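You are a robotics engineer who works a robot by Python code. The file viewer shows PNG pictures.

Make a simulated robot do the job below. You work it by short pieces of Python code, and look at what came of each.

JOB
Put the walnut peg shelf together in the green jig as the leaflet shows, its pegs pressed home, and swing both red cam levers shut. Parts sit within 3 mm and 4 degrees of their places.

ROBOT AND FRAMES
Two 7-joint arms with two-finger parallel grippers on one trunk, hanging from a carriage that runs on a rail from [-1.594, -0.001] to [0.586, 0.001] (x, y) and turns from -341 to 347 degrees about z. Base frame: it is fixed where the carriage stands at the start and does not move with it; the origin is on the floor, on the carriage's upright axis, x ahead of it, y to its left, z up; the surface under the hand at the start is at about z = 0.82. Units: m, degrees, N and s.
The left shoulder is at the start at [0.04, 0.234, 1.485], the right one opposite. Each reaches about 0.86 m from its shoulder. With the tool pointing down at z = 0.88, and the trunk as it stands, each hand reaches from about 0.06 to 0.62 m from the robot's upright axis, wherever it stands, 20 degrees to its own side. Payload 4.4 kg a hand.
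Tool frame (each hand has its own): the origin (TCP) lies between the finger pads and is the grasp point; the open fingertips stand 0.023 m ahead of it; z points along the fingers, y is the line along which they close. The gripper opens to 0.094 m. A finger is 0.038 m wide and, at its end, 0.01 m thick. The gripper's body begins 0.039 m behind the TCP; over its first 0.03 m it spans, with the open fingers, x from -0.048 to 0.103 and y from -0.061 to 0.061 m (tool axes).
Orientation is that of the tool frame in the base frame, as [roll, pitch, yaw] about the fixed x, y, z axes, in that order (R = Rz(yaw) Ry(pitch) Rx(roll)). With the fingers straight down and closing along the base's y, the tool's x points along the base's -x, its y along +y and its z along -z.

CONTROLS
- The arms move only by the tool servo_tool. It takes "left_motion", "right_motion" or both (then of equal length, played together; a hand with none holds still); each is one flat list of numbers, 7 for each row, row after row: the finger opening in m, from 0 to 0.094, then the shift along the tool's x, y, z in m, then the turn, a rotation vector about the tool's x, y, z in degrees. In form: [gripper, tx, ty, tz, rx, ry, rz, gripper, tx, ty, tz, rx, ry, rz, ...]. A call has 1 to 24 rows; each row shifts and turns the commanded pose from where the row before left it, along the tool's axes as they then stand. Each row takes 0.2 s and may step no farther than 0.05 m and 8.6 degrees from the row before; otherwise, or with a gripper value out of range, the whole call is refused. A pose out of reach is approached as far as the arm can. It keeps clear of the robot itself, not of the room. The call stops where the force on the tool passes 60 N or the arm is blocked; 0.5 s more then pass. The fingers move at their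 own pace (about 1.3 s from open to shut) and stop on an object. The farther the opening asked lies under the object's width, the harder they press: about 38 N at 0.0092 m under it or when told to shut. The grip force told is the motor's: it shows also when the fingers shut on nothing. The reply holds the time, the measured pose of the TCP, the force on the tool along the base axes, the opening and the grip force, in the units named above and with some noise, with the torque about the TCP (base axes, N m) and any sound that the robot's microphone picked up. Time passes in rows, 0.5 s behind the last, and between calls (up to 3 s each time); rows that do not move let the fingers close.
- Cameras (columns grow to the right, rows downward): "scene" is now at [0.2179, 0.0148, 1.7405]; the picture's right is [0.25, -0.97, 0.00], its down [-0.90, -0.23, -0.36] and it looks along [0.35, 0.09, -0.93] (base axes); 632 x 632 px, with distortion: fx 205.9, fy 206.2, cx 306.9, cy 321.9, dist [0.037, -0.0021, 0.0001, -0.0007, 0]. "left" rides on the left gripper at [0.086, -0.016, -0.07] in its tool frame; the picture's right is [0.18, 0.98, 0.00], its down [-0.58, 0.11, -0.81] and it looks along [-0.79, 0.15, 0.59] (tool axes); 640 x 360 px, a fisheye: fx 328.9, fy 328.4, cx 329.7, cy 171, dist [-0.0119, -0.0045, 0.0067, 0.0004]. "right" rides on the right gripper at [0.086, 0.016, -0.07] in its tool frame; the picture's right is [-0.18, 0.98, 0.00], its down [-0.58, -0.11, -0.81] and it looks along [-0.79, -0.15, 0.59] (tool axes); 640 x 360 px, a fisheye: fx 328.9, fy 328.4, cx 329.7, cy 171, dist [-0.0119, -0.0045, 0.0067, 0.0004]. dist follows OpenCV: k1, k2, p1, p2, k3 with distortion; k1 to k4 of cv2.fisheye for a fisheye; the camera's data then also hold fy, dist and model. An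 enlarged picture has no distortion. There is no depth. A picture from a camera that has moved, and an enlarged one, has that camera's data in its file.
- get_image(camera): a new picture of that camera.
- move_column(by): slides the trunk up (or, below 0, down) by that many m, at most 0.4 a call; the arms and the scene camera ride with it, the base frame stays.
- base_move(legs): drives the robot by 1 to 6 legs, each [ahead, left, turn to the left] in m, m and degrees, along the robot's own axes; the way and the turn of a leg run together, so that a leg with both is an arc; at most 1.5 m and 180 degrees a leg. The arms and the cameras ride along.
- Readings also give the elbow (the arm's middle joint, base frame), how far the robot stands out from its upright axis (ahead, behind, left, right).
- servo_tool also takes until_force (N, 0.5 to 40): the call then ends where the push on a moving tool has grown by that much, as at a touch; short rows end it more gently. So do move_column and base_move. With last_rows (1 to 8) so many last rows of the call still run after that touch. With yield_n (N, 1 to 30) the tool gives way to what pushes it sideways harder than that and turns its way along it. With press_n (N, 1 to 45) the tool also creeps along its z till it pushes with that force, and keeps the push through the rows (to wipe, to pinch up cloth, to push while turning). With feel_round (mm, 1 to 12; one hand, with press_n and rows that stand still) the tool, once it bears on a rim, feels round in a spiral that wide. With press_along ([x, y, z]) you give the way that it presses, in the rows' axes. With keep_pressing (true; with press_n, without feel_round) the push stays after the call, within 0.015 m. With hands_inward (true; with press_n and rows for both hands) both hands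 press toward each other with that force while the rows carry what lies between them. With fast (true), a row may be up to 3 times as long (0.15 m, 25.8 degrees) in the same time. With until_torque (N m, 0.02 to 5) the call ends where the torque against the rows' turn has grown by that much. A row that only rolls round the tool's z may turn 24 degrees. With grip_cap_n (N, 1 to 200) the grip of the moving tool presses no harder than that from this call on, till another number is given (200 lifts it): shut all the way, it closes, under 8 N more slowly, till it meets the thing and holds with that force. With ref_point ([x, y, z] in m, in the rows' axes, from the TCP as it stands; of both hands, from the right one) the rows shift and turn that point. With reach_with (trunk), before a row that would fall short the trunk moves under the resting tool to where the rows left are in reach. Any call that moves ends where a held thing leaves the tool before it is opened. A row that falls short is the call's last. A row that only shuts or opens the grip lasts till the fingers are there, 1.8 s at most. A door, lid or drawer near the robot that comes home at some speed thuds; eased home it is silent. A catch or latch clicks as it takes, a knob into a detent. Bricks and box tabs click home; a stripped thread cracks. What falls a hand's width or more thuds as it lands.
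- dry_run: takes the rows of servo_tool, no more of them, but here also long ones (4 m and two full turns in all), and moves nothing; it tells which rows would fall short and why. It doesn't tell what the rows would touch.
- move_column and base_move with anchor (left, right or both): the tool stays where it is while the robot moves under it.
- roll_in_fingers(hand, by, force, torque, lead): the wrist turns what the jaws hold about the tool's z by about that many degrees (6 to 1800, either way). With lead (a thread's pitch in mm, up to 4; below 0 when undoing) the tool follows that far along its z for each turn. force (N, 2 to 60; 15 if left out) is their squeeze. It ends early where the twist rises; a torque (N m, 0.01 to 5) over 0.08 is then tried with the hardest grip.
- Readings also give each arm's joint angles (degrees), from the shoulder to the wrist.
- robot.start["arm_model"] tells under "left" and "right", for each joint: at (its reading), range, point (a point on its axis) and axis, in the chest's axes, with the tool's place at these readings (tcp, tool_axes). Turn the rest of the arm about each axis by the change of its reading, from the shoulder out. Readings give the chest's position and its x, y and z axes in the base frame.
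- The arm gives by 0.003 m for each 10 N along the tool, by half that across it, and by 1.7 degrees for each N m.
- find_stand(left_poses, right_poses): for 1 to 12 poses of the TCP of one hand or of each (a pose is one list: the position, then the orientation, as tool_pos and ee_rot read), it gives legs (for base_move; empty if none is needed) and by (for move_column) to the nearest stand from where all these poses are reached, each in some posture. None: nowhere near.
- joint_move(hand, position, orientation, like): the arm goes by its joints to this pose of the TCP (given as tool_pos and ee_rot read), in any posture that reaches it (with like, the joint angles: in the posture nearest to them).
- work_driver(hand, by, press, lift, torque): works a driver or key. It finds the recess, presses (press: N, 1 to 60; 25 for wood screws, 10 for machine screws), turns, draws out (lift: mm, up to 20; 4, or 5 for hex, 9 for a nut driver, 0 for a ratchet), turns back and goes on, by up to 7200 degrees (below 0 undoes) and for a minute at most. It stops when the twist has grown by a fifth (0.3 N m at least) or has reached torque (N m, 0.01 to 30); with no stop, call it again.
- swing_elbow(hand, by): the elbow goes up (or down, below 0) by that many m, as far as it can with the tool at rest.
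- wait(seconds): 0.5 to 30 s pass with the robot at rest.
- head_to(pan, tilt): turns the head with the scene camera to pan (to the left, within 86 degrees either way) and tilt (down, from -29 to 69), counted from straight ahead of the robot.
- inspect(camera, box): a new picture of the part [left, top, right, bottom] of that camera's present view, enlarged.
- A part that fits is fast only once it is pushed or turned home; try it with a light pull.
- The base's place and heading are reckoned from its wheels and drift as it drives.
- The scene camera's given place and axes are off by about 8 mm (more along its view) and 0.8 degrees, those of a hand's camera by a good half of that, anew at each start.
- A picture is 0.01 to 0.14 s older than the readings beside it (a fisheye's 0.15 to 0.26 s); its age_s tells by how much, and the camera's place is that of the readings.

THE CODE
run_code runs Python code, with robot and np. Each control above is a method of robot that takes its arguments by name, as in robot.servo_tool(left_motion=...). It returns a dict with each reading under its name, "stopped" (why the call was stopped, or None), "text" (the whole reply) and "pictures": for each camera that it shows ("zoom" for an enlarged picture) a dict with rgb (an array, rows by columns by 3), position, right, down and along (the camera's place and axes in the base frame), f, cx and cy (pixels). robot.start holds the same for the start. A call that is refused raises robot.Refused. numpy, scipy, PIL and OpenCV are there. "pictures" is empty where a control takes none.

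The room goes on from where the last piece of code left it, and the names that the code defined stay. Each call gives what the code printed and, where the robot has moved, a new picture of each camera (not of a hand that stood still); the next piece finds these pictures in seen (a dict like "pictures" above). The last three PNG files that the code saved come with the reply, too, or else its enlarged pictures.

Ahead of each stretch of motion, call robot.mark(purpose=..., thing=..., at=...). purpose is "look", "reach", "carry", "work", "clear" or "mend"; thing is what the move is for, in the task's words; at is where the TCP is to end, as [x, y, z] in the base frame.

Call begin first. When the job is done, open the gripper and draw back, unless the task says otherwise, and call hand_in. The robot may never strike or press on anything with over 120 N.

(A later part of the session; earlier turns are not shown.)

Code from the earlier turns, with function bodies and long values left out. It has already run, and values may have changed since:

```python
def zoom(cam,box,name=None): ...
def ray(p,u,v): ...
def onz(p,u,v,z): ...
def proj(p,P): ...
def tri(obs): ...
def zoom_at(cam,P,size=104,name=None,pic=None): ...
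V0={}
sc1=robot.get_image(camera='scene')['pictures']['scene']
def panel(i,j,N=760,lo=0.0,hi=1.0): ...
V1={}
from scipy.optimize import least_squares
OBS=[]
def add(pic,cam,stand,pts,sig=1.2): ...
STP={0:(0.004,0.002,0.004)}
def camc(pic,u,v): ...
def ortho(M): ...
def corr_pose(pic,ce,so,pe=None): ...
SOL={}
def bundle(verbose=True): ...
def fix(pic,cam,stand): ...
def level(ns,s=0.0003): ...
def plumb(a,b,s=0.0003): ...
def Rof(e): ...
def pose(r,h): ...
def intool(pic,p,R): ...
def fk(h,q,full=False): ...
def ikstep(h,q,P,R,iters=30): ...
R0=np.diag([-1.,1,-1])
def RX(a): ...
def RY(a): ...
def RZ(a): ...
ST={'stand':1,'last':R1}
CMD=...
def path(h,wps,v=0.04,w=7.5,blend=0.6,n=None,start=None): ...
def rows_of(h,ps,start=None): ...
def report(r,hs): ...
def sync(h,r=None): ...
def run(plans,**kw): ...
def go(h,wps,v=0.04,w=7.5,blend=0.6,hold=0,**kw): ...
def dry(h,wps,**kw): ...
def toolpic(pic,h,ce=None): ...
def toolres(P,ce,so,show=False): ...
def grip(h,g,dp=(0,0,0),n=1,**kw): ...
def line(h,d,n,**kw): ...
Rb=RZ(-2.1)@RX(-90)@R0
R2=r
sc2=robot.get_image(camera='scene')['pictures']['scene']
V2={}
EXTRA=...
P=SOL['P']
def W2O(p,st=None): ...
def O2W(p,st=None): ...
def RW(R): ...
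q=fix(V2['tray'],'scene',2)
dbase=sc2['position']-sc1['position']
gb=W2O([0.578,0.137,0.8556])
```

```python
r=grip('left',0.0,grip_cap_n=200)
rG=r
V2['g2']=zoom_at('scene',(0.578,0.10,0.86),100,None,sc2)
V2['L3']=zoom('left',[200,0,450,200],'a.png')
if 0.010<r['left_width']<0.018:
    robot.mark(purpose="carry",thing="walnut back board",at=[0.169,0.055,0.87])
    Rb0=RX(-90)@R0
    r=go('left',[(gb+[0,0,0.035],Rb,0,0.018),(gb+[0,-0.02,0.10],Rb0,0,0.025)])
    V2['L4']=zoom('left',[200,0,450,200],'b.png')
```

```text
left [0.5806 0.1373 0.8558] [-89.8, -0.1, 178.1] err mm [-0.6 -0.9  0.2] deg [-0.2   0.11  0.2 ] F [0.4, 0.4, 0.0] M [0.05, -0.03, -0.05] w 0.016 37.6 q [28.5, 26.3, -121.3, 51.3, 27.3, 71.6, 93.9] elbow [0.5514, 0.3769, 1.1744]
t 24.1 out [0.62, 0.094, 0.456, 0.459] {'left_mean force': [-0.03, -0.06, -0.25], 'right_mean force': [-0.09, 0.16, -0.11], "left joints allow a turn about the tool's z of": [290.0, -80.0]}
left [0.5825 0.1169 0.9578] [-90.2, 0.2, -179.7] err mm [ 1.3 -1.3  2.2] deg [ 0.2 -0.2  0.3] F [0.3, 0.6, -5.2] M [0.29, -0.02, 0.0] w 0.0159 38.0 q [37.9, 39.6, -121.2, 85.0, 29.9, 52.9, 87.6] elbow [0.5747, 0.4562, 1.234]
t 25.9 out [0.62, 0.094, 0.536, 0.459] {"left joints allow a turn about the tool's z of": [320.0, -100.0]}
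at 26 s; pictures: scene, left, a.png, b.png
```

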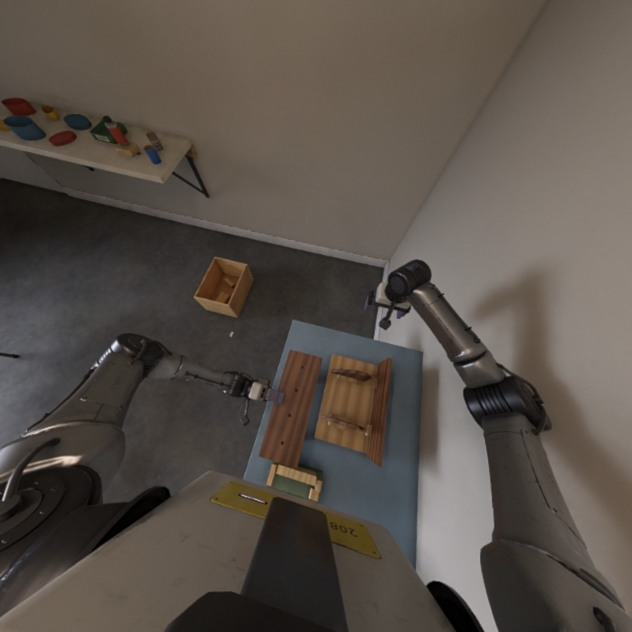

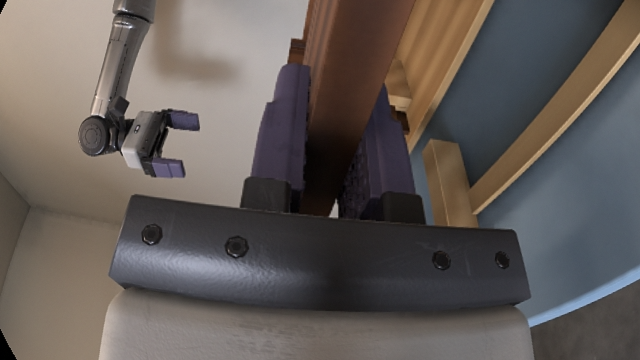

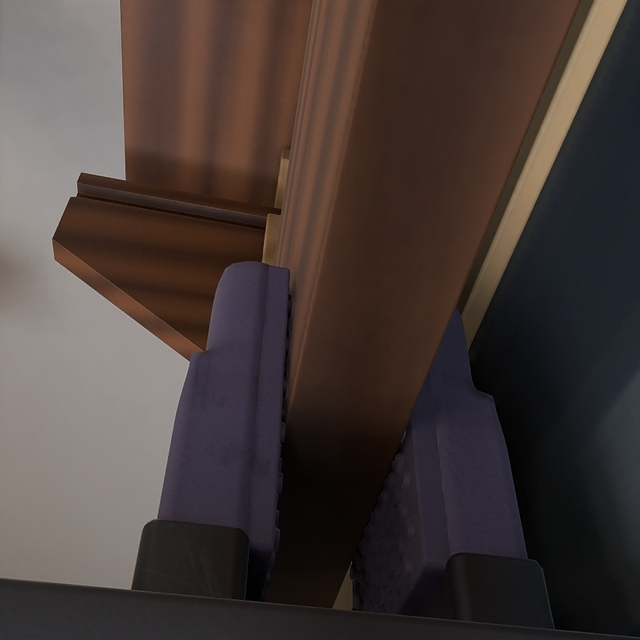

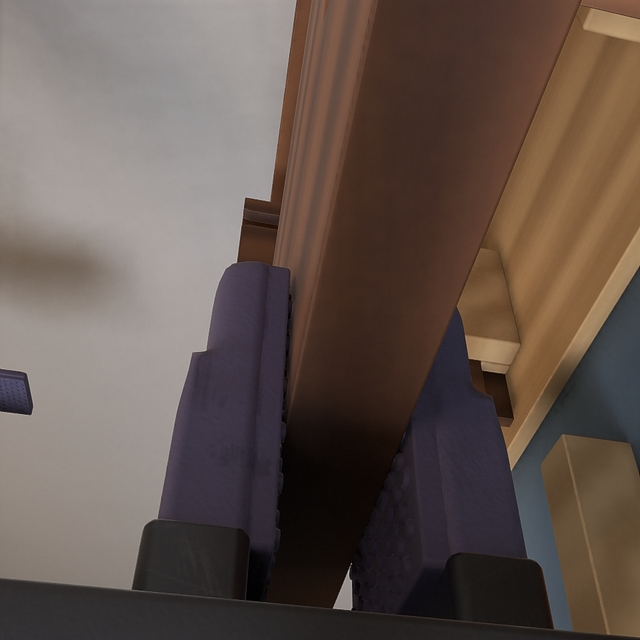

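```python
def drive(dx,turn=0):
    a=robot.get_image(camera='scene')['pictures']['scene']
    r=robot.base_move(legs=[[dx,0,turn]])
    b=robot.get_image(camera='scene')['pictures']['scene']
    da=np.degrees(np.arctan2(b['right'][1],b['right'][0])-np.arctan2(a['right'][1],a['right'][0]))
    for h in CMD:
        p=RZ(da)@(CMD[h][0]-a['position'])+b['position'];p[2]=CMD[h][0][2];CMD[h][0]=p;CMD[h][1]=RZ(da)@CMD[h][1]
    old=ST['stand'];ST['stand']=max(STP)+1;STP[ST['stand']]=(0.007,0.004,0.01);SOL['so'][ST['stand']]=SOL['so'][old].copy()
    report(r,['left','right']);print(r['robot x, y, heading'],'stand',ST['stand'],'turned',da)
    return r,b
R3,sc3=drive(-0.410)
V3={}
V3['far']=zoom_at('scene',(0.31,0.01,0.88),100,'a.png',sc3)
V3['near']=zoom_at('scene',(0.02,0.01,0.88),100,'b.png',sc3)
V3['tray']=zoom_at('scene',(0.6,-0.05,0.86),110,'c.png',sc3)
```

```text
left [0.1717 0.1173 0.9552] [-90.0, -0.1, -179.8] err mm [ 0.4 -0.2 -0.4] deg [-0.   0.1  0.2] F [-0.3, -0.3, -5.1] M [0.27, -0.02, -0.02] w 0.0159 37.8 q [37.8, 39.5, -121.2, 84.9, 29.9, 53.1, 87.8] elbow [0.1667, 0.4531, 1.232]
right [ 0.5188 -0.1545  1.147 ] [179.9, 0.0, -179.7] err mm [-0.3  1.3 -1. ] deg [0.1  0.   0.05] F [0.6, -0.3, -0.7] M [-0.03, 0.0, -0.03] w 0.0943 0.2 q [51.6, 26.1, -57.6, 85.0, 54.6, -98.0, 46.4] elbow [0.2778, -0.3759, 1.2812]
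t 28.6 out [0.62, 0.094, 0.536, 0.459] {}
[-0.0491, -0.0023, 0.2] stand 3 turned 0.0
at 29 s; pictures: scene, right, left, a.png, b.png, c.png
```

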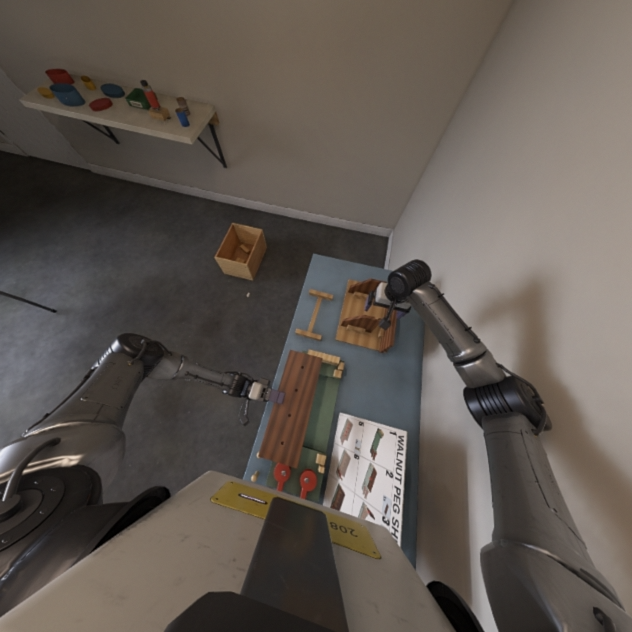

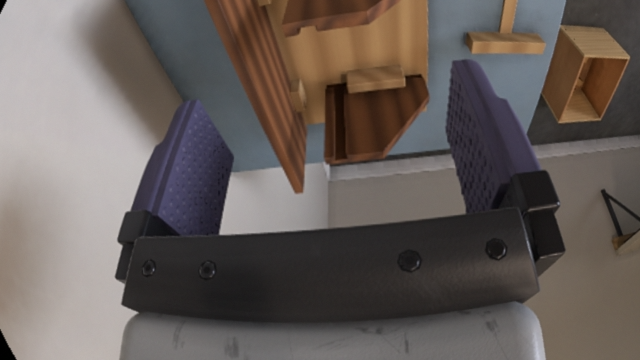

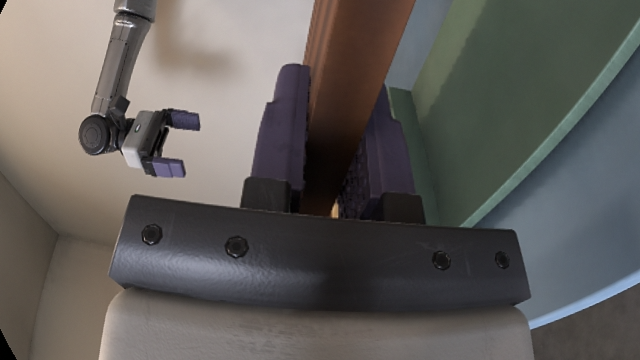

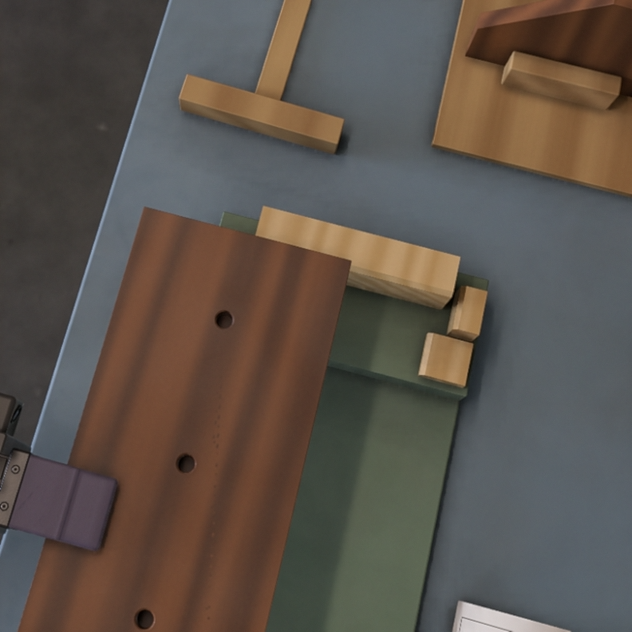

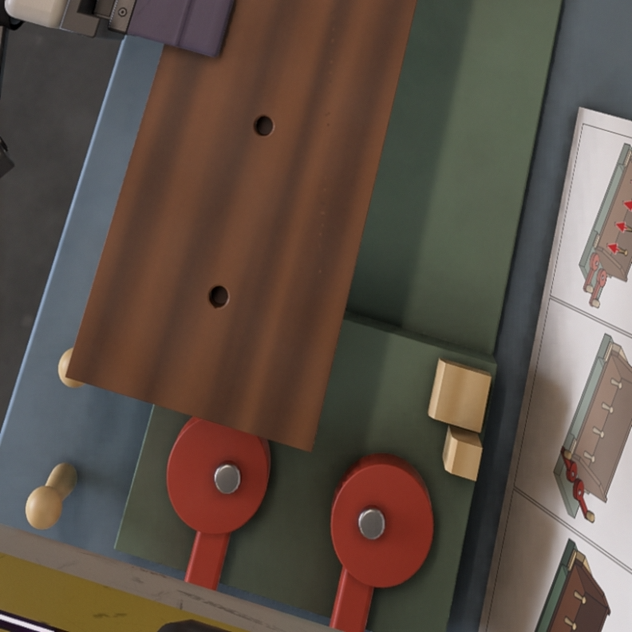

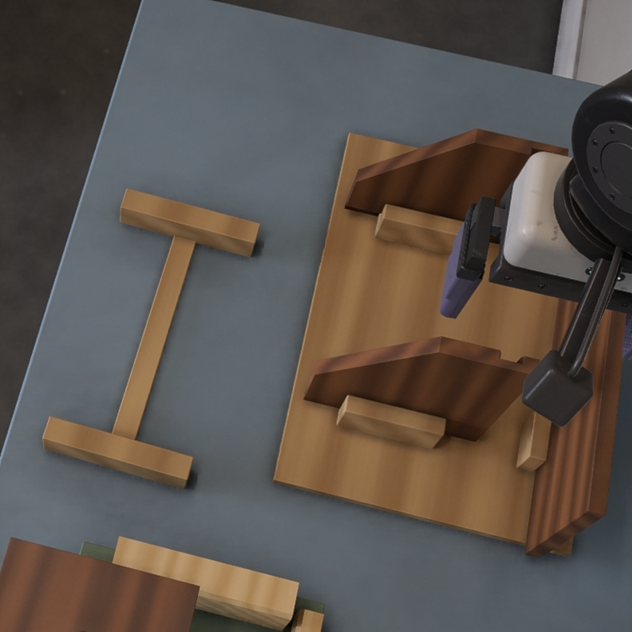

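```python
def register(st):
    ob=[o for o in OBS if o[2]==st and o[4] in SOL['P'] and o[1]=='scene']
    def res(x):
        SOL['so'][st]=x
        return np.concatenate([(proj(fix(o[0],o[1],st),SOL['P'][o[4]])[0]-[o[5],o[6]])/o[7] for o in ob])
    so=least_squares(res,np.zeros(3),loss='soft_l1',x_scale=0.001,diff_step=None);e=res(so.x)
    print('stand',st,np.round(so.x*[1000,1000,57.3],2),'rms',np.sqrt((e**2).mean()).round(2),{o[4]:np.round(x,1).tolist() for o,x in zip(ob,e.reshape(-1,2)) if np.linalg.norm(x)>2})
add(V3['far'],'scene',3,dict(F1=(263,206),F2=(460,256),F4=(453,296),G1=(223,212),G2=(489,279),G4=(467,394),B1=(487,291),B2=(479,335),C1=(473,343),C2=(466,384),T1=(432,145)))
add(V3['near'],'scene',3,dict(K1=(227,479.5),K2=(371.5,524),Q2=(496,362),Q3=(115,547),P2=(43.5,507.5)))
add(V3['tray'],'scene',3,dict(T1=(274,478),T2=(349,133),N1=(443,336),S1=(479,128),N5=(303,398),N6=(476,440)))
register(3)
zt=0.9555+0.008
qf,qn=fix(V3['far'],'scene',3),fix(V3['near'],'scene',3)
hs_=np.array([onz(qn,218.5,297,zt),onz(qn,264,126,zt),onz(qf,186,463.5,zt),onz(qf,224.5,320,zt)])
cs_=np.array([onz(qn,66,377,zt),onz(qn,312,451,zt),onz(qf,145,207,zt),onz(qf,351,261,zt)])
print(hs_,cs_,hs_.mean(0),cs_.mean(0),np.degrees(np.polyfit(hs_[:,0],hs_[:,1],1)[0]))
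P=SOL['P'];bc=np.mean([P['h%d'%i] for i in (1,2,3,4)],0);bd=P['h4']-P['h1']
pg,Rg=pose(rG,'left');pg=O2W(pg,2)
tb=Rg.T@(bc-pg);print('board top centre in tool',tb,Rg.T@bd)
pn,Rn=pose(R3,'left');print('predicted',O2W(pn+Rn@tb),Rn@Rg.T@bd)
```

```text
stand 3 [-1.32 -0.5  -0.06] rms 18.27 {'P2': [27.2, -118.0]}
[[0.04   0.0591 0.9635]
 [0.124  0.059  0.9635]
 [0.2078 0.0591 0.9635]
 [0.2914 0.0589 0.9635]] [[-0.0135  0.1238  0.9635]
 [-0.0129 -0.0061  0.9635]
 [ 0.345   0.1235  0.9635]
 [ 0.3446 -0.0057  0.9635]] [0.1658 0.059  0.9635] [0.1658 0.0589 0.9635] -0.03170276776382934
board top centre in tool [ 0.0037 -0.0071  0.0567] [-0.2512 -0.0004  0.0005]
predicted [0.167  0.0599 0.9623] [ 0.2512  0.0004 -0.    ]
at 29 s; pictures: none, as the robot has not moved
```

```python
OBS[:]=[o if not (o[2]==3 and o[4]=='P2') else o[:4]+('P4',)+o[5:] for o in OBS]
register(3)
qf,qn=fix(V3['far'],'scene',3),fix(V3['near'],'scene',3)
hs_=np.array([onz(qn,218.5,297,zt),onz(qn,264,126,zt),onz(qf,186,463.5,zt),onz(qf,224.5,320,zt)])
yawb=np.degrees(np.polyfit(hs_[:,0],hs_[:,1],1)[0]);bc=hs_.mean(0);print(bc,yawb)
pc,Rc,_=CMD['left']
tb=Rc.T@(W2O(bc)-pc);print(tb)
jyaw=-0.12
Rpl=RZ(jyaw-yawb)@RX(2.5)@Rc
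print(Rpl[:,2])
tgt=W2O([0.1643,-0.0034,0.8598+0.016+0.065*np.sin(np.radians(2.5))])-Rpl@tb
print(tgt)
r=go('left',[(tgt+[0,0.002,0.066],Rpl,0,0.025),(tgt+[0,0,0.016],Rpl,0,0.018)])
V3['far2']=zoom_at('scene',(0.31,0.0,0.87),70,'a.png',sc3)
V3['near2']=zoom_at('scene',(0.02,0.01,0.87),84,'b.png',sc3)
```

```text
stand 3 [-1.37 -0.46 -0.06] rms 0.72 {}
[0.1658 0.059  0.9635] -0.034146437143539814
[ 0.0042 -0.0079  0.0579]
[-0.0015 -0.999  -0.0436]
[0.17   0.0554 0.8733]
left [0.1694 0.0555 0.8896] [-92.7, -0.3, -179.8] err mm [-0.6  0.1  0.3] deg [0.2  0.3  0.29] F [-0.4, 0.1, -4.2] M [0.27, -0.05, -0.01] w 0.0159 37.8 q [31.4, 26.8, -118.4, 68.6, 31.1, 52.8, 89.1] elbow [0.1604, 0.3796, 1.1784]
t 31.1 out [0.62, 0.094, 0.462, 0.459] {"left joints allow a turn about the tool's z of": [310.0, -90.0]}
at 31 s; pictures: scene, left, a.png, b.png
```

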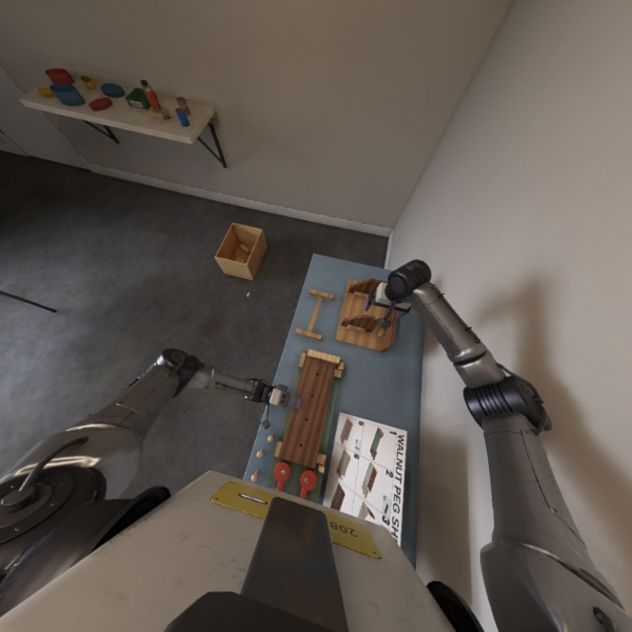

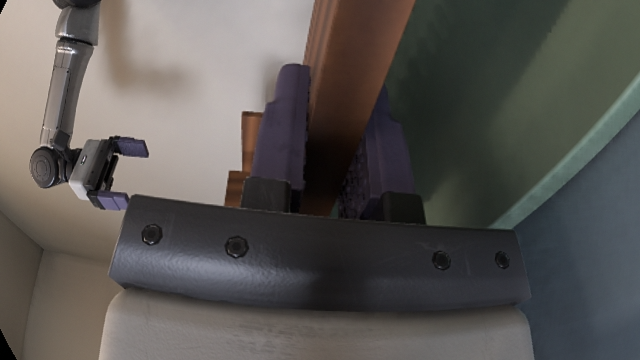

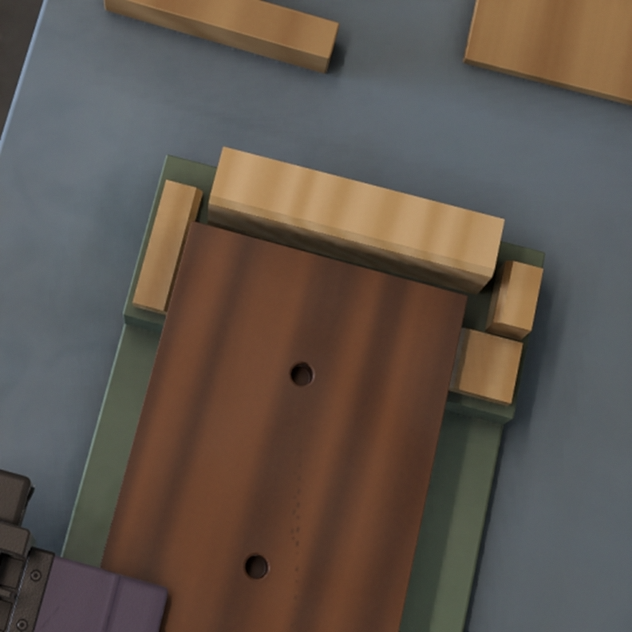

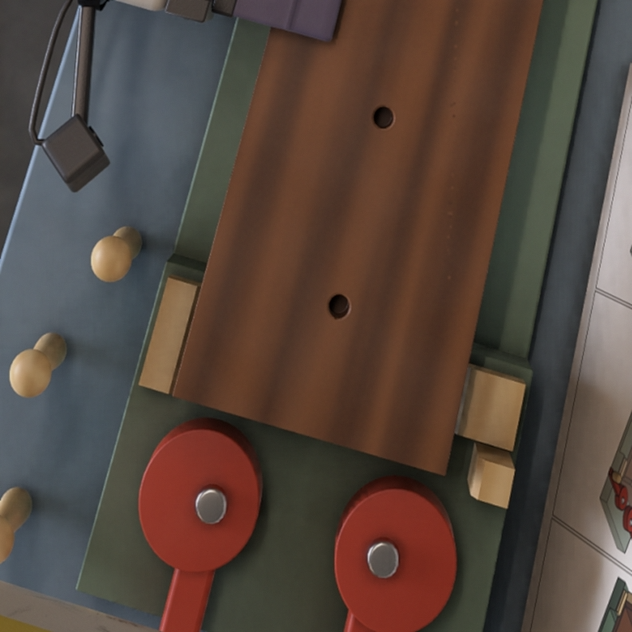

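```python
qf,qn=fix(V3['far2'],'scene',3),fix(V3['near2'],'scene',3)
zt=0.8896+0.008-0.0027
hs_=np.array([onz(qn,339.5,306.5,zt+.0006),onz(qn,384,117,zt),onz(qf,257.5,566,zt),onz(qf,302.5,374,zt-.0006)])
cs_=np.array([onz(qn,172,395,zt+.004),onz(qn,446,475,zt-.002),onz(qf,192,222,zt+.002),onz(qf,467,294,zt-.004)])
print(hs_,cs_,hs_.mean(0),np.degrees(np.polyfit(hs_[:,0],hs_[:,1],1)[0]))
print('fence',onz(qf,209,204,0.909),onz(qf,493,278,0.909),'K',onz(qn,210.5,507,0.886),onz(qn,382.5,561,0.886))
```

```text
[[ 0.0384 -0.0034  0.8955]
 [ 0.1225 -0.0033  0.8949]
 [ 0.2064 -0.0032  0.8949]
 [ 0.2898 -0.0032  0.8943]] [[-0.0149  0.0624  0.8989]
 [-0.0149 -0.0684  0.8929]
 [ 0.3428  0.0618  0.8969]
 [ 0.3439 -0.0675  0.8909]] [ 0.1643 -0.0033  0.8949] 0.04712958401566298
fence [0.3503 0.0558 0.909 ] [ 0.3501 -0.0755  0.909 ] K [-0.0554  0.0328  0.886 ] [-0.0556 -0.049   0.886 ]
at 31 s; pictures: none, as the robot has not moved
```

```python
r=line('left',[0,0,-0.019],10,until_force=4.0)
V3['far3']=zoom_at('scene',(0.31,0.0,0.87),70,'a.png',sc3)
```

```text
STOPPED: stopped in row 10 (left hand): the force on the tool changed by as much as was asked; the commanded pose now lies on the row's line, as far along as the tool got
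left [0.1699 0.0543 0.8725] [-91.9, 0.0, -179.9] err mm [-0.1 -1.1  2.2] deg [-0.6  -0.    0.19] F [0.6, -0.4, -3.0] M [0.06, -0.03, 0.0] w 0.0159 37.7 q [29.5, 23.9, -118.3, 61.8, 30.3, 57.0, 90.4] elbow [0.1538, 0.3635, 1.1702]
t 34.1 out [0.62, 0.094, 0.444, 0.459] {"left joints allow a turn about the tool's z of": [300.0, -90.0], 'stopped in row 10 (left hand)': "the force on the tool changed by as much as was asked; the commanded pose now lies on the row's line, as far along as the tool got"}
at 34 s; pictures: scene, left, a.png
```

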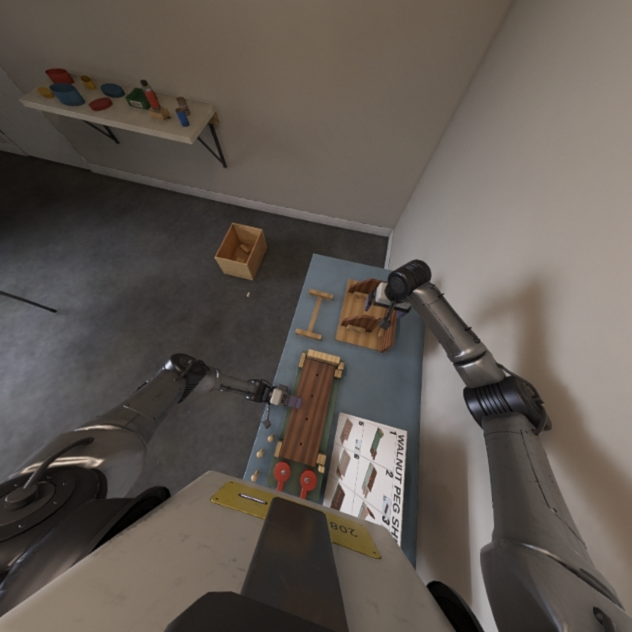

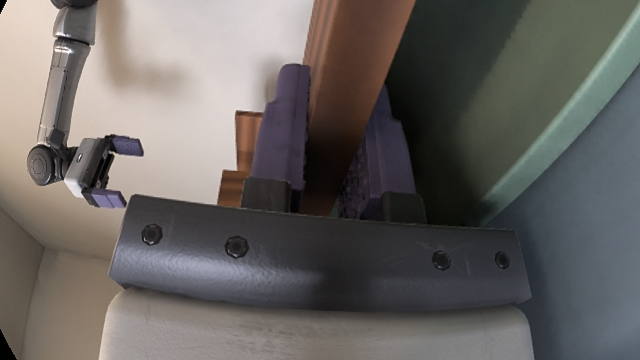

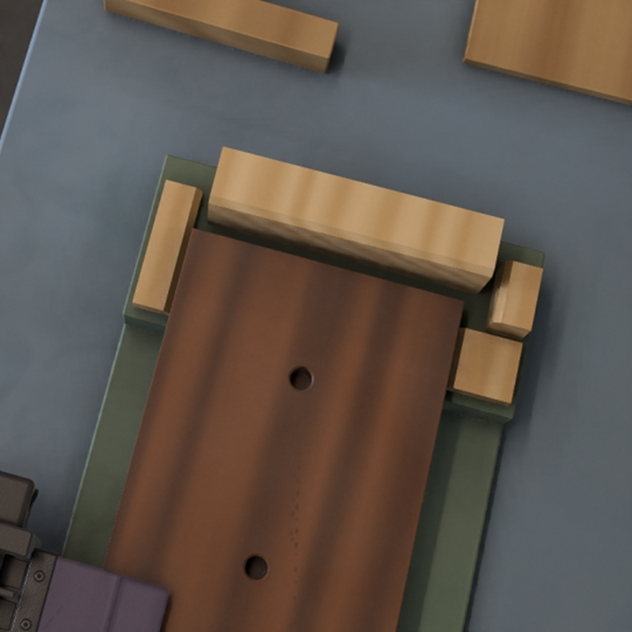

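```python
def boxpts(lo,hi,st=0.004):
    ax=[np.linspace(a,b,max(2,int((b-a)/st)+1)) for a,b in zip(lo,hi)]
    return np.stack(np.meshgrid(*ax),-1).reshape(-1,3)
def handpts(g,h='left'):
    sg=-1 if h=='left' else 1
    return np.vstack([boxpts((-.019,g/2,-.039),(.019,g/2+.014,.023)),boxpts((-.019,-g/2-.014,-.039),(.019,-g/2,.023)),boxpts((-.028,-.048,-.09),(.028,.048,-.037)),boxpts((-.048,-.024,-.073),(-.028,.024,-.04)),boxpts((.072,sg*.018-.018,-.098),(.11,sg*.018+.018,-.06)),boxpts((.028,sg*.01-.012,-.1),(.08,sg*.01+.012,-.08))])
def sidepts(x0,x1):
    p=boxpts((x0,-.082,.86),(x1,.062,1.006),0.002);return p[p[:,2]<=1.006-np.maximum(0,p[:,1]+0.012)*0.09/0.074]
from scipy.spatial import cKDTree
HX=[0.0386,0.1224,0.2062,0.29]
env0=[sidepts(.3388,.3514),sidepts(-.0216,-.009),boxpts((-.014,-.069,.876),(.344,-.055,1.006),0.003)]
for i in (0,1,3):
    env=np.vstack(env0+[boxpts((x-.01,-.013,.876),(x+.01,.007,.938),.003) for j,x in enumerate(HX) if j!=i]);T=cKDTree(env)
    print('hole',i)
    for tilt in (20,30,40,50):
        row=[]
        for yaw in (-45,-30,-15,0,15,30,45):
            R=RZ(-90+yaw)@RY(-tilt)@R0;p=np.array([HX[i],-.003,.931])-R[:,2]*0.008
            row.append(int(1000*T.query(handpts(0.034)@R.T+p)[0].min()))
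        print(tilt,row)
print(RZ(-90+30)@RY(-30)@R0)
```

```text
hole 0
20 [9, 4, 0, 0, 0, 0, 0]
30 [8, 8, 1, 0, 0, 0, 0]
40 [8, 8, 9, 0, 0, 0, 0]
50 [2, 8, 11, 4, 0, 0, 0]
hole 1
20 [10, 15, 18, 23, 18, 15, 10]
30 [13, 15, 20, 28, 20, 15, 13]
40 [10, 15, 20, 27, 20, 15, 10]
50 [2, 12, 21, 28, 21, 12, 2]
hole 3
20 [0, 0, 0, 0, 0, 4, 10]
30 [0, 0, 0, 0, 2, 9, 9]
40 [0, 0, 0, 1, 9, 9, 9]
50 [0, 0, 0, 4, 12, 10, 2]
[[-0.433  0.866  0.25 ]
 [ 0.75   0.5   -0.433]
 [-0.5    0.    -0.866]]
at 34 s; pictures: none, as the robot has not moved
```

```python
def Rpeg(yaw=0,tilt=35): return RZ(-90+yaw)@RY(-tilt)@R0
p,R,_=CMD['left'];p=p.copy()
pk=np.array([0.19,0.24,1.02])
wp=[(p+[0,0.05,0.001],R,0.036,0.02),(p+[0,0.10,0.045],R,0.036),(pk,Rpeg(),0.04)]
dry('left',wp)
robot.mark(purpose="clear",thing="walnut back board",at=list(map(float,pk)))
r=grip('left',0.036)
if abs(r['left_mean force'][2])<1.5:
    r=go('left',wp)
V3['far3']=zoom_at('scene',(0.31,0.0,0.87),70,'a.png',sc3)
V3['near3']=zoom_at('scene',(0.02,0.01,0.87),84,'b.png',sc3)
```

```text
20 every row is in reach
left [0.1699 0.0541 0.8726] [-92.2, 0.0, -180.0] err mm [ 0.  -0.2  0.1] deg [-0.3   0.    0.09] F [-0.2, 0.2, 0.2] M [-0.01, 0.02, -0.02] w 0.0357 0.2 q [29.7, 24.1, -118.4, 62.3, 30.4, 56.2, 90.4] elbow [0.1536, 0.3633, 1.1706]
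t 35.4 out [0.62, 0.094, 0.446, 0.459] {'left_mean force': [-0.05, -0.19, -0.62], 'right_mean force': [-0.03, -0.05, -0.04], "left joints allow a turn about the tool's z of": [300.0, -90.0]}
left [0.1886 0.24   1.0198] [-179.9, 35.0, 90.4] err mm [-1.4 -0.  -0.2] deg [-0.    0.08  0.34] F [-0.5, -1.0, 0.1] M [-0.01, -0.02, 0.02] w 0.0399 0.1 q [12.2, 67.4, -67.7, 121.4, -114.5, 35.3, 132.1] elbow [0.0369, 0.5692, 1.3215]
t 41.4 out [0.62, 0.094, 0.645, 0.459] {"left joints allow a turn about the tool's z of": [360.0, -40.0]}
at 41 s; pictures: scene, left, a.png, b.png
```

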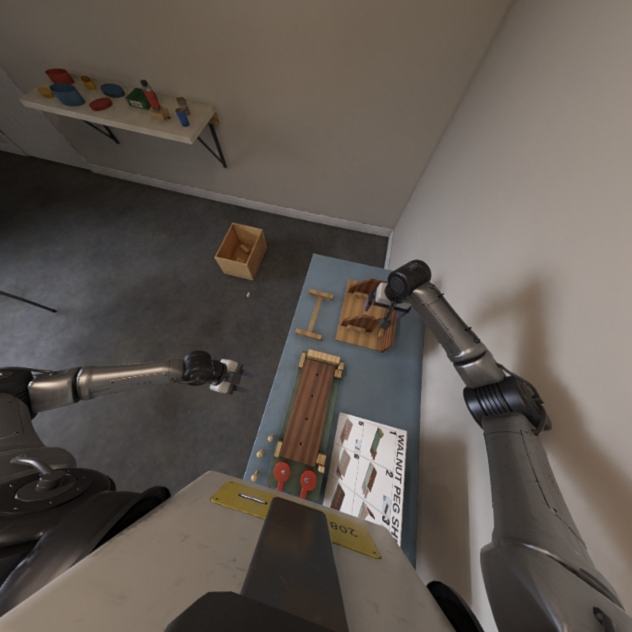

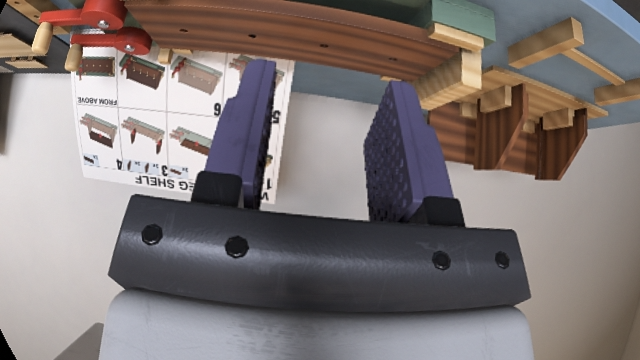

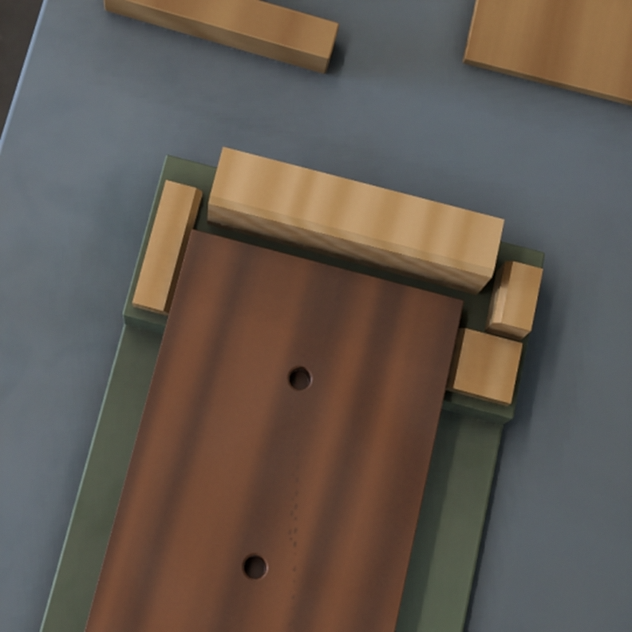

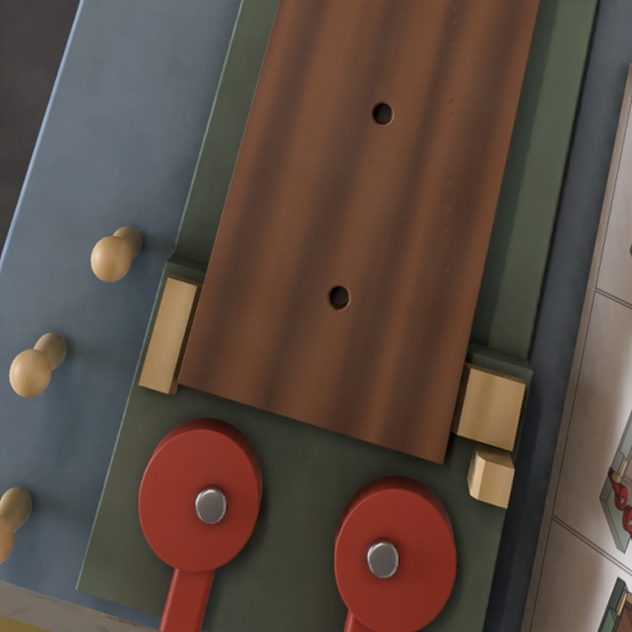

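```python
qf,qn=fix(V3['far3'],'scene',3),fix(V3['near3'],'scene',3);zt=0.8758
hs_=np.array([onz(qn,339.5,297.5,zt),onz(qn,383,113.5,zt),onz(qf,255.5,567,zt),onz(qf,300.5,378,zt)])
cs_=np.array([onz(qn,179,383,zt),onz(qn,444,463,zt),onz(qf,192,229,zt),onz(qf,463,301,zt)])
print(hs_,cs_,hs_.mean(0),np.degrees(np.polyfit(hs_[:,0],hs_[:,1],1)[0]))
add(V3['far3'],'scene',3,dict(j3=(255.5,567),j4=(300.5,378),cf1=(192,229),cf2=(463,301),F1=(223,147),F2=(505,219),G1=(168,155),G2=(545,252),B1=(543,269)))
add(V3['near3'],'scene',3,dict(j1=(339.5,297.5),j2=(383,113.5),cn1=(179,383),cn2=(444,463),K1=(210.5,507),K2=(382.5,561),P1=(111.5,259),P2=(30.5,373)))
V3['L1']=zoom('left',[20,0,260,100],'a.png');V3['L2']=zoom('left',[290,0,530,130],'b.png')
def elbow_circle(h,p,R,xb):
    sg=1 if h=='left' else -1
    S=np.array([xb+0.04,0.234*sg,1.484]);W=np.array(p)-R[:,2]*0.162;d=np.linalg.norm(W-S);u=(W-S)/d
    a=(0.374**2-0.329**2+d*d)/(2*d);rr=np.sqrt(max(0,0.374**2-a*a));c=S+u*a
    e=np.array([0,sg,0.])-u*u[1]*sg;e/=np.linalg.norm(e)
    return round(d,3),c+rr*e
Rr=Rpeg(0,20)
for p,xb in [((0.733,-0.14,1.06),0.162),((0.733,-0.14,0.95),0.162),((0.733,-0.02,1.06),0.162),((0.345,-0.02,0.98),-0.226)]: print(elbow_circle('right',p,Rr,xb))
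print(elbow_circle('right',(0.519,-0.155,1.147),R0,-0.048))
for p,xb in [((0.643,-0.258,0.94),0.07),((0.643,-0.258,0.99),0.07),((0.68,-0.062,1.13),0.07),((0.165,-0.062,1.13),-0.36),((0.165,-0.062,0.99),-0.36)]: print(elbow_circle('right',p,R0,xb))
```

```text
[[ 0.039  -0.003   0.8758]
 [ 0.1228 -0.0031  0.8758]
 [ 0.2066 -0.0031  0.8758]
 [ 0.2905 -0.0033  0.8758]] [[-0.0144  0.0618  0.8758]
 [-0.0143 -0.0683  0.8758]
 [ 0.344   0.0619  0.8758]
 [ 0.3434 -0.068   0.8758]] [ 0.1647 -0.0031  0.8758] -0.06406717813402757
(np.float64(0.615), array([ 0.5265, -0.3178,  1.3179]))
(np.float64(0.671), array([ 0.5051, -0.2563,  1.2661]))
(np.float64(0.655), array([ 0.534 , -0.206 ,  1.3141]))
(np.float64(0.692), array([ 0.1175, -0.1484,  1.2829]))
(np.float64(0.561), array([ 0.3102, -0.3996,  1.3783]))
(np.float64(0.656), array([ 0.3923, -0.3726,  1.2816]))
(np.float64(0.628), array([ 0.3928, -0.404 ,  1.3079]))
(np.float64(0.626), array([ 0.4597, -0.2948,  1.3662]))
(np.float64(0.549), array([ 0.0116, -0.3466,  1.3527]))
(np.float64(0.612), array([-0.0171, -0.306 ,  1.2767]))
at 41 s; pictures: a.png, b.png
```

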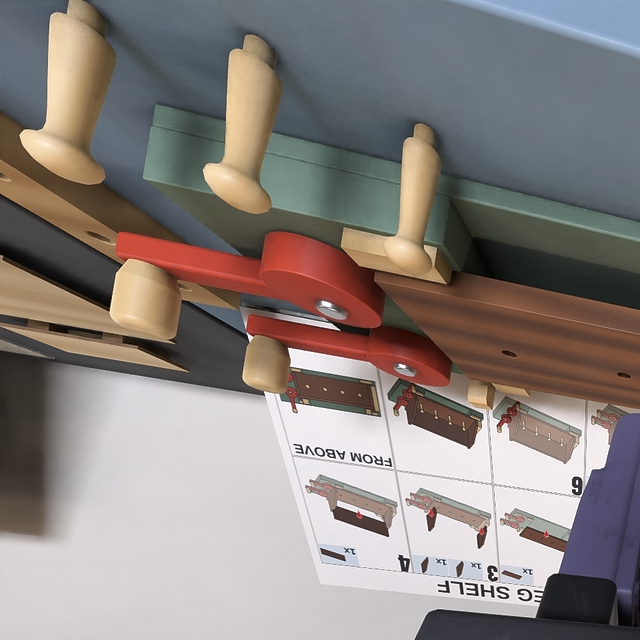

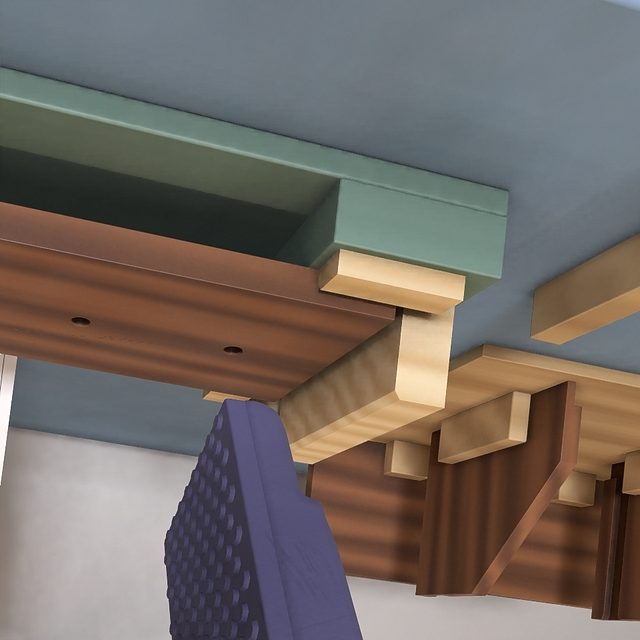

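```python
add(V3['L1'],'left',3,dict(P4=(62,157),P2=(237,188),P1=(408,255),K1=(332,312),K2=(404,370),j1=(509.5,353.5),j2=(624.5,375),Q3=(142,178),Q5=(157,104),cn1=(374,277)),1.5)
add(V3['L2'],'left',3,dict(j3=(80.5,321),j4=(233.5,349.5),cf1=(395,319),G1=(503,277),G3=(334,241),G5=(340,178),F1=(445,409),T1=(482,357),N2=(472,596),N4=(416,594),N5=(567,381),S4=(591,617)))
EXTRA[0]=level(['F1','F2'])
OBS[:]=[o if o[4] not in ('F3','F4') else o[:7]+(4.0,) for o in OBS]
EXTRA+=[level(['j1','j2','j3','j4','cf1','cn1']),lambda P,ce,so:[(P['j1'][2]-P['G1'][2]-0.016)/0.0003]]
import time;t0=time.time()
bundle(['F1','F3','F5','F6','G1','Q5','j1','j2','j3','j4','cf1','cn1','K1','K2','P1','P2','P4','T1','N1','N2','N3','N4','N5','N6','S1','S2','S3','S4','S7']);print(time.time()-t0)
robot.mark(purpose="reach",thing="two walnut side pieces",at=[0.733,-0.14,0.952])
R4,sc4=drive(0.21)
V4={}
V4['far']=zoom_at('scene',(0.33,-0.01,0.87),100,'a.png',sc4)
V4['tray']=zoom_at('scene',(0.62,-0.12,0.88),110,'b.png',sc4)
```

```text
rms 0.9792342821462328 [('right', 1, 'C2', np.float64(4.6)), ('left', 1, 'SHn', np.float64(3.3)), ('scene', 0, 'bn2', np.float64(2.8)), ('scene', 1, 'D2', np.float64(3.2)), ('left', 1, 'D2', np.float64(2.7)), ('scene', 2, 'N8', np.float64(3.1)), ('scene', 1, 'N8', np.float64(2.6))]
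scene [-4.577  -3.7145 -1.6403] [ 0.3941  0.6082 -0.2756] sd [1.7 1.  1.4]
left [ 1.0464  2.4643 -0.5353] [ 0.2076  0.3581 -0.24  ] sd [0.2 0.6 0.6]
right [ 1.1967 -0.263  -0.3126] [ 0.0374 -0.1939 -0.0864] sd [0.3 0.6 0.6]
{0: array([-1.44, -0.64, -0.03]), 2: array([-3.7 , -1.82,  0.01]), 3: array([-1.49, -0.36, -0.02]), 1: array([0., 0., 0.])}
F1 [0.3773 0.0563 0.9102] [0.8 0.6 0.6]
F3 [0.3518 0.0559 0.9073] [0.9 0.6 1.8]
F5 [0.3518 0.0558 0.8594] [0.8 0.6 0.6]
F6 [ 0.352  -0.0758  0.8594] [0.9 0.6 0.6]
G1 [0.3791 0.0838 0.8593] [0.8 0.6 0.6]
Q5 [-0.1079  0.0842  0.8202] [0.7 0.4 0.6]
j1 [ 0.0395 -0.0025  0.8752] [0.8 0.7 0.6]
j2 [ 0.1233 -0.0026  0.8752] [0.8 0.7 0.7]
j3 [ 0.2067 -0.0028  0.8752] [0.8 0.6 0.6]
j4 [ 0.2907 -0.003   0.8752] [0.8 0.7 0.6]
cf1 [0.3442 0.062  0.8753] [0.9 0.7 0.6]
cn1 [-0.0139  0.0624  0.875 ] [0.8 0.6 0.7]
K1 [-0.0545  0.033   0.8858] [0.7 0.4 0.7]
K2 [-0.0547 -0.0484  0.8857] [0.7 0.5 0.7]
P1 [0.0293 0.1088 0.8844] [0.7 0.4 0.6]
P2 [-0.0254  0.1306  0.8844] [0.7 0.4 0.6]
P4 [-0.0922  0.1257  0.8843] [0.7 0.4 0.6]
T1 [ 0.4738 -0.0486  0.8289] [1.  0.7 0.8]
N1 [ 0.5597 -0.1318  0.974 ] [1.1 0.8 0.7]
N2 [ 0.5471 -0.1316  0.9747] [1.1 0.8 0.8]
N3 [ 0.5599 -0.2011  0.974 ] [1.2 0.8 0.8]
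N4 [ 0.5479 -0.2014  0.9738] [1.2 0.8 0.9]
N5 [ 0.5478 -0.0586  0.829 ] [1.1 0.8 0.8]
N6 [ 0.5482 -0.2019  0.8289] [1.2 0.9 0.8]
S1 [ 0.7391 -0.1323  0.9739] [1.4 1.  0.8]
S2 [ 0.7265 -0.1321  0.9737] [1.4 1.  0.9]
S3 [ 0.7385 -0.2013  0.9739] [1.4 1.  0.8]
S4 [ 0.7261 -0.2015  0.9743] [1.5 1.  0.9]
S7 [ 0.7255 -0.0582  0.886 ] [1.4 1.  1.2]
4.313291549682617
left [0.401  0.2421 1.0202] [-179.8, 35.0, 90.6] err mm [-1.1  1.6  0.2] deg [-0.    0.16  0.39] F [0.5, 0.6, -0.1] M [0.02, 0.01, 0.0] w 0.0399 0.0 q [12.2, 67.4, -67.7, 121.4, -114.3, 35.3, 132.0] elbow [0.2494, 0.569, 1.3243]
right [ 0.7307 -0.1536  1.1476] [-179.9, 0.0, -179.6] err mm [-1.2  1.1 -0.4] deg [-0.1  -0.    0.05] F [0.4, 0.0, -1.2] M [-0.02, 0.0, -0.02] w 0.0943 0.0 q [51.6, 26.0, -57.6, 85.0, 54.6, -98.0, 46.4] elbow [0.4886, -0.3704, 1.2798]
t 43.5 out [0.62, 0.094, 0.645, 0.459] {}
[0.1632, 0.0015, 0.2] stand 4 turned 0.09593377319315485
at 43 s; pictures: scene, right, left, a.png, b.png
```

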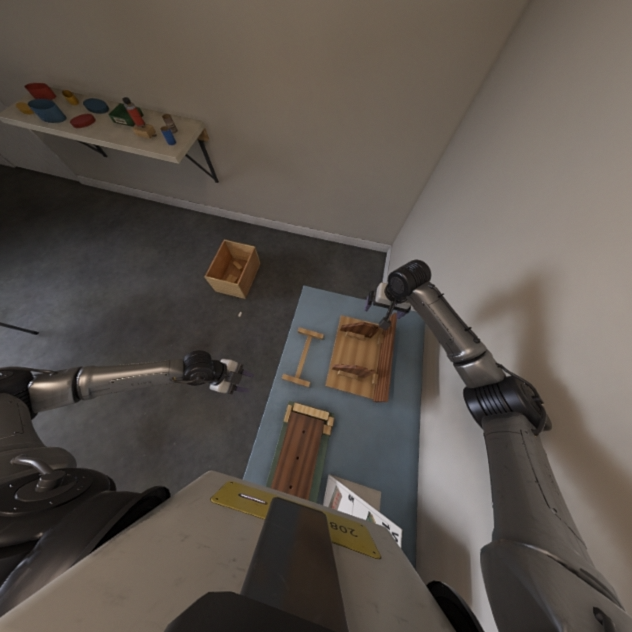

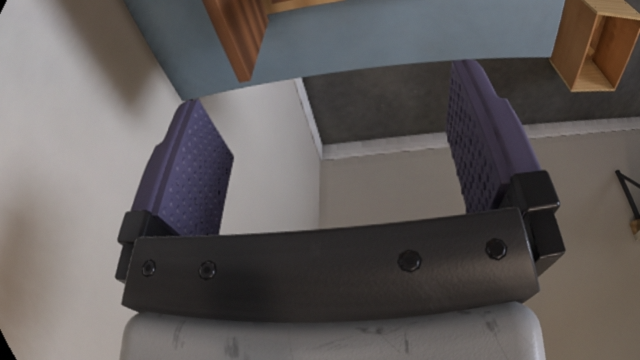

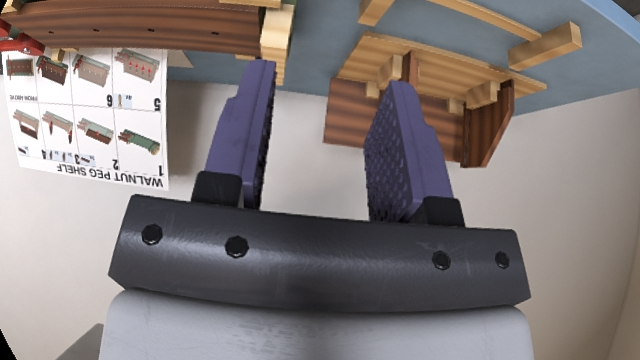

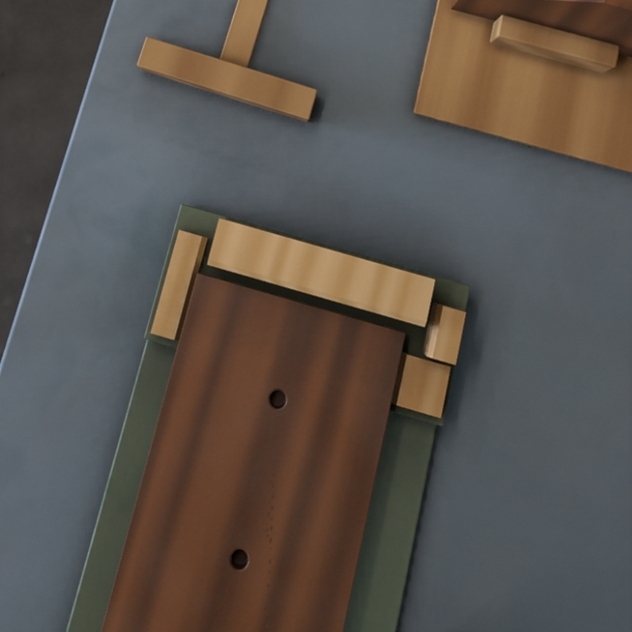

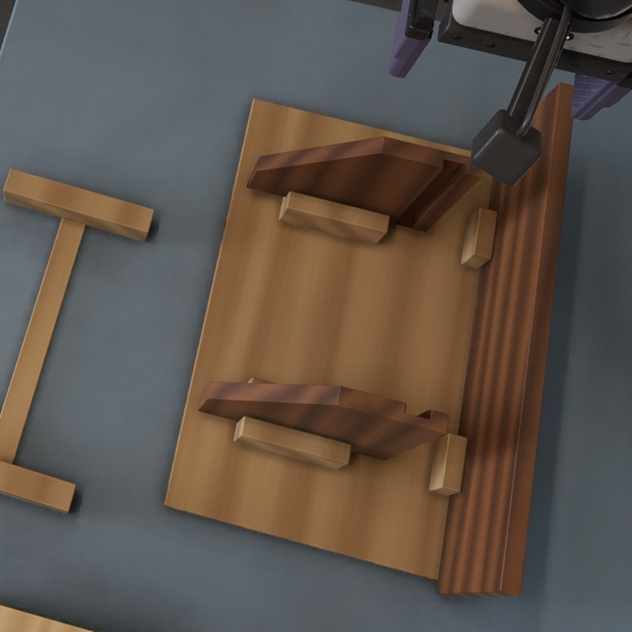

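```python
add(V4['far'],'scene',4,dict(j3=(239.5,559.5),j4=(278,399.5),cf1=(198,273),cf2=(405,333),F1=(220,218),F2=(435,279),G1=(181,204),G2=(469,286),A1=(180,230),A2=(151,332),T1=(414,112),B1=(466,312),C2=(442,418)))
add(V4['tray'],'scene',4,dict(T1=(165,504),T2=(254,99),N1=(342,386),N2=(338,405),N3=(448,414),N4=(446,434),S1=(384,137),S2=(381,152),N5=(198,410),N6=(388,459),SHn=(502,592),SHn2=(521,596),SHf=(558,83)))
register(4)
def go2(wl,wr,v=0.04,w=7.5,blend=0.6,**kw):
    n=max(len(path('left',wl,v,w,blend)),len(path('right',wr,v,w,blend)))
    return run({'left':path('left',wl,v,w,blend,n),'right':path('right',wr,v,w,blend,n)},**kw)
def dry2(wl,wr):
    print(robot.dry_run(left_motion=rows_of('left',path('left',wl,n=24)),right_motion=rows_of('right',path('right',wr,n=24)))['text'])
Rsl=RZ(-0.2)@Rpeg(0,35);Rsr=Rpeg(0,20)
gl_=W2O([0.5537,-0.140,0.951]);gr_=W2O([0.7326,-0.146,0.953])
wl=[(gl_+[0,0.075,0.075],Rsl,0.04),(gl_,Rsl,0.04,0.022)]
wr=[(gr_+[0,0.02,0.07],Rsr,0.04),(gr_,Rsr,0.04,0.02)]
dry2(wl,wr)
r=go2(wl,wr)
V4['L']=zoom('left',[200,0,450,200],'a.png');V4['R']=zoom('right',[200,0,450,200],'b.png')
V4['g']=zoom_at('scene',(0.64,-0.12,0.95),100,'c.png',sc4)
```

```text
stand 4 [-2.2  -0.92 -0.03] rms 0.66 {}
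every row is in reach
left [ 0.5564 -0.1372  0.9501] [-179.8, 35.0, 90.6] err mm [ 0.4  1.6 -0.9] deg [-0.    0.16  0.69] F [-0.5, 0.7, -0.8] M [-0.01, -0.01, 0.03] w 0.0399 0.1 q [29.5, 3.6, -71.0, 72.0, -130.7, 50.4, 144.4] elbow [0.3986, 0.2304, 1.1626]
right [ 0.7344 -0.1438  0.952 ] [180.0, 20.4, 90.0] err mm [-0.5  0.9 -1. ] deg [-0.4 -0.  -0. ] F [-0.4, 0.2, -0.2] M [0.01, -0.01, 0.02] w 0.0406 0.1 q [40.8, 4.9, -52.6, 47.1, 18.4, -86.5, 125.8] elbow [0.4639, -0.2393, 1.2141]
t 47.5 out [0.622, 0.094, 0.305, 0.326] {"left joints allow a turn about the tool's z of": [360.0, -50.0], "right joints allow a turn about the tool's z of": [60.0, -310.0]}
at 47 s; pictures: scene, right, left, a.png, b.png, c.png
```

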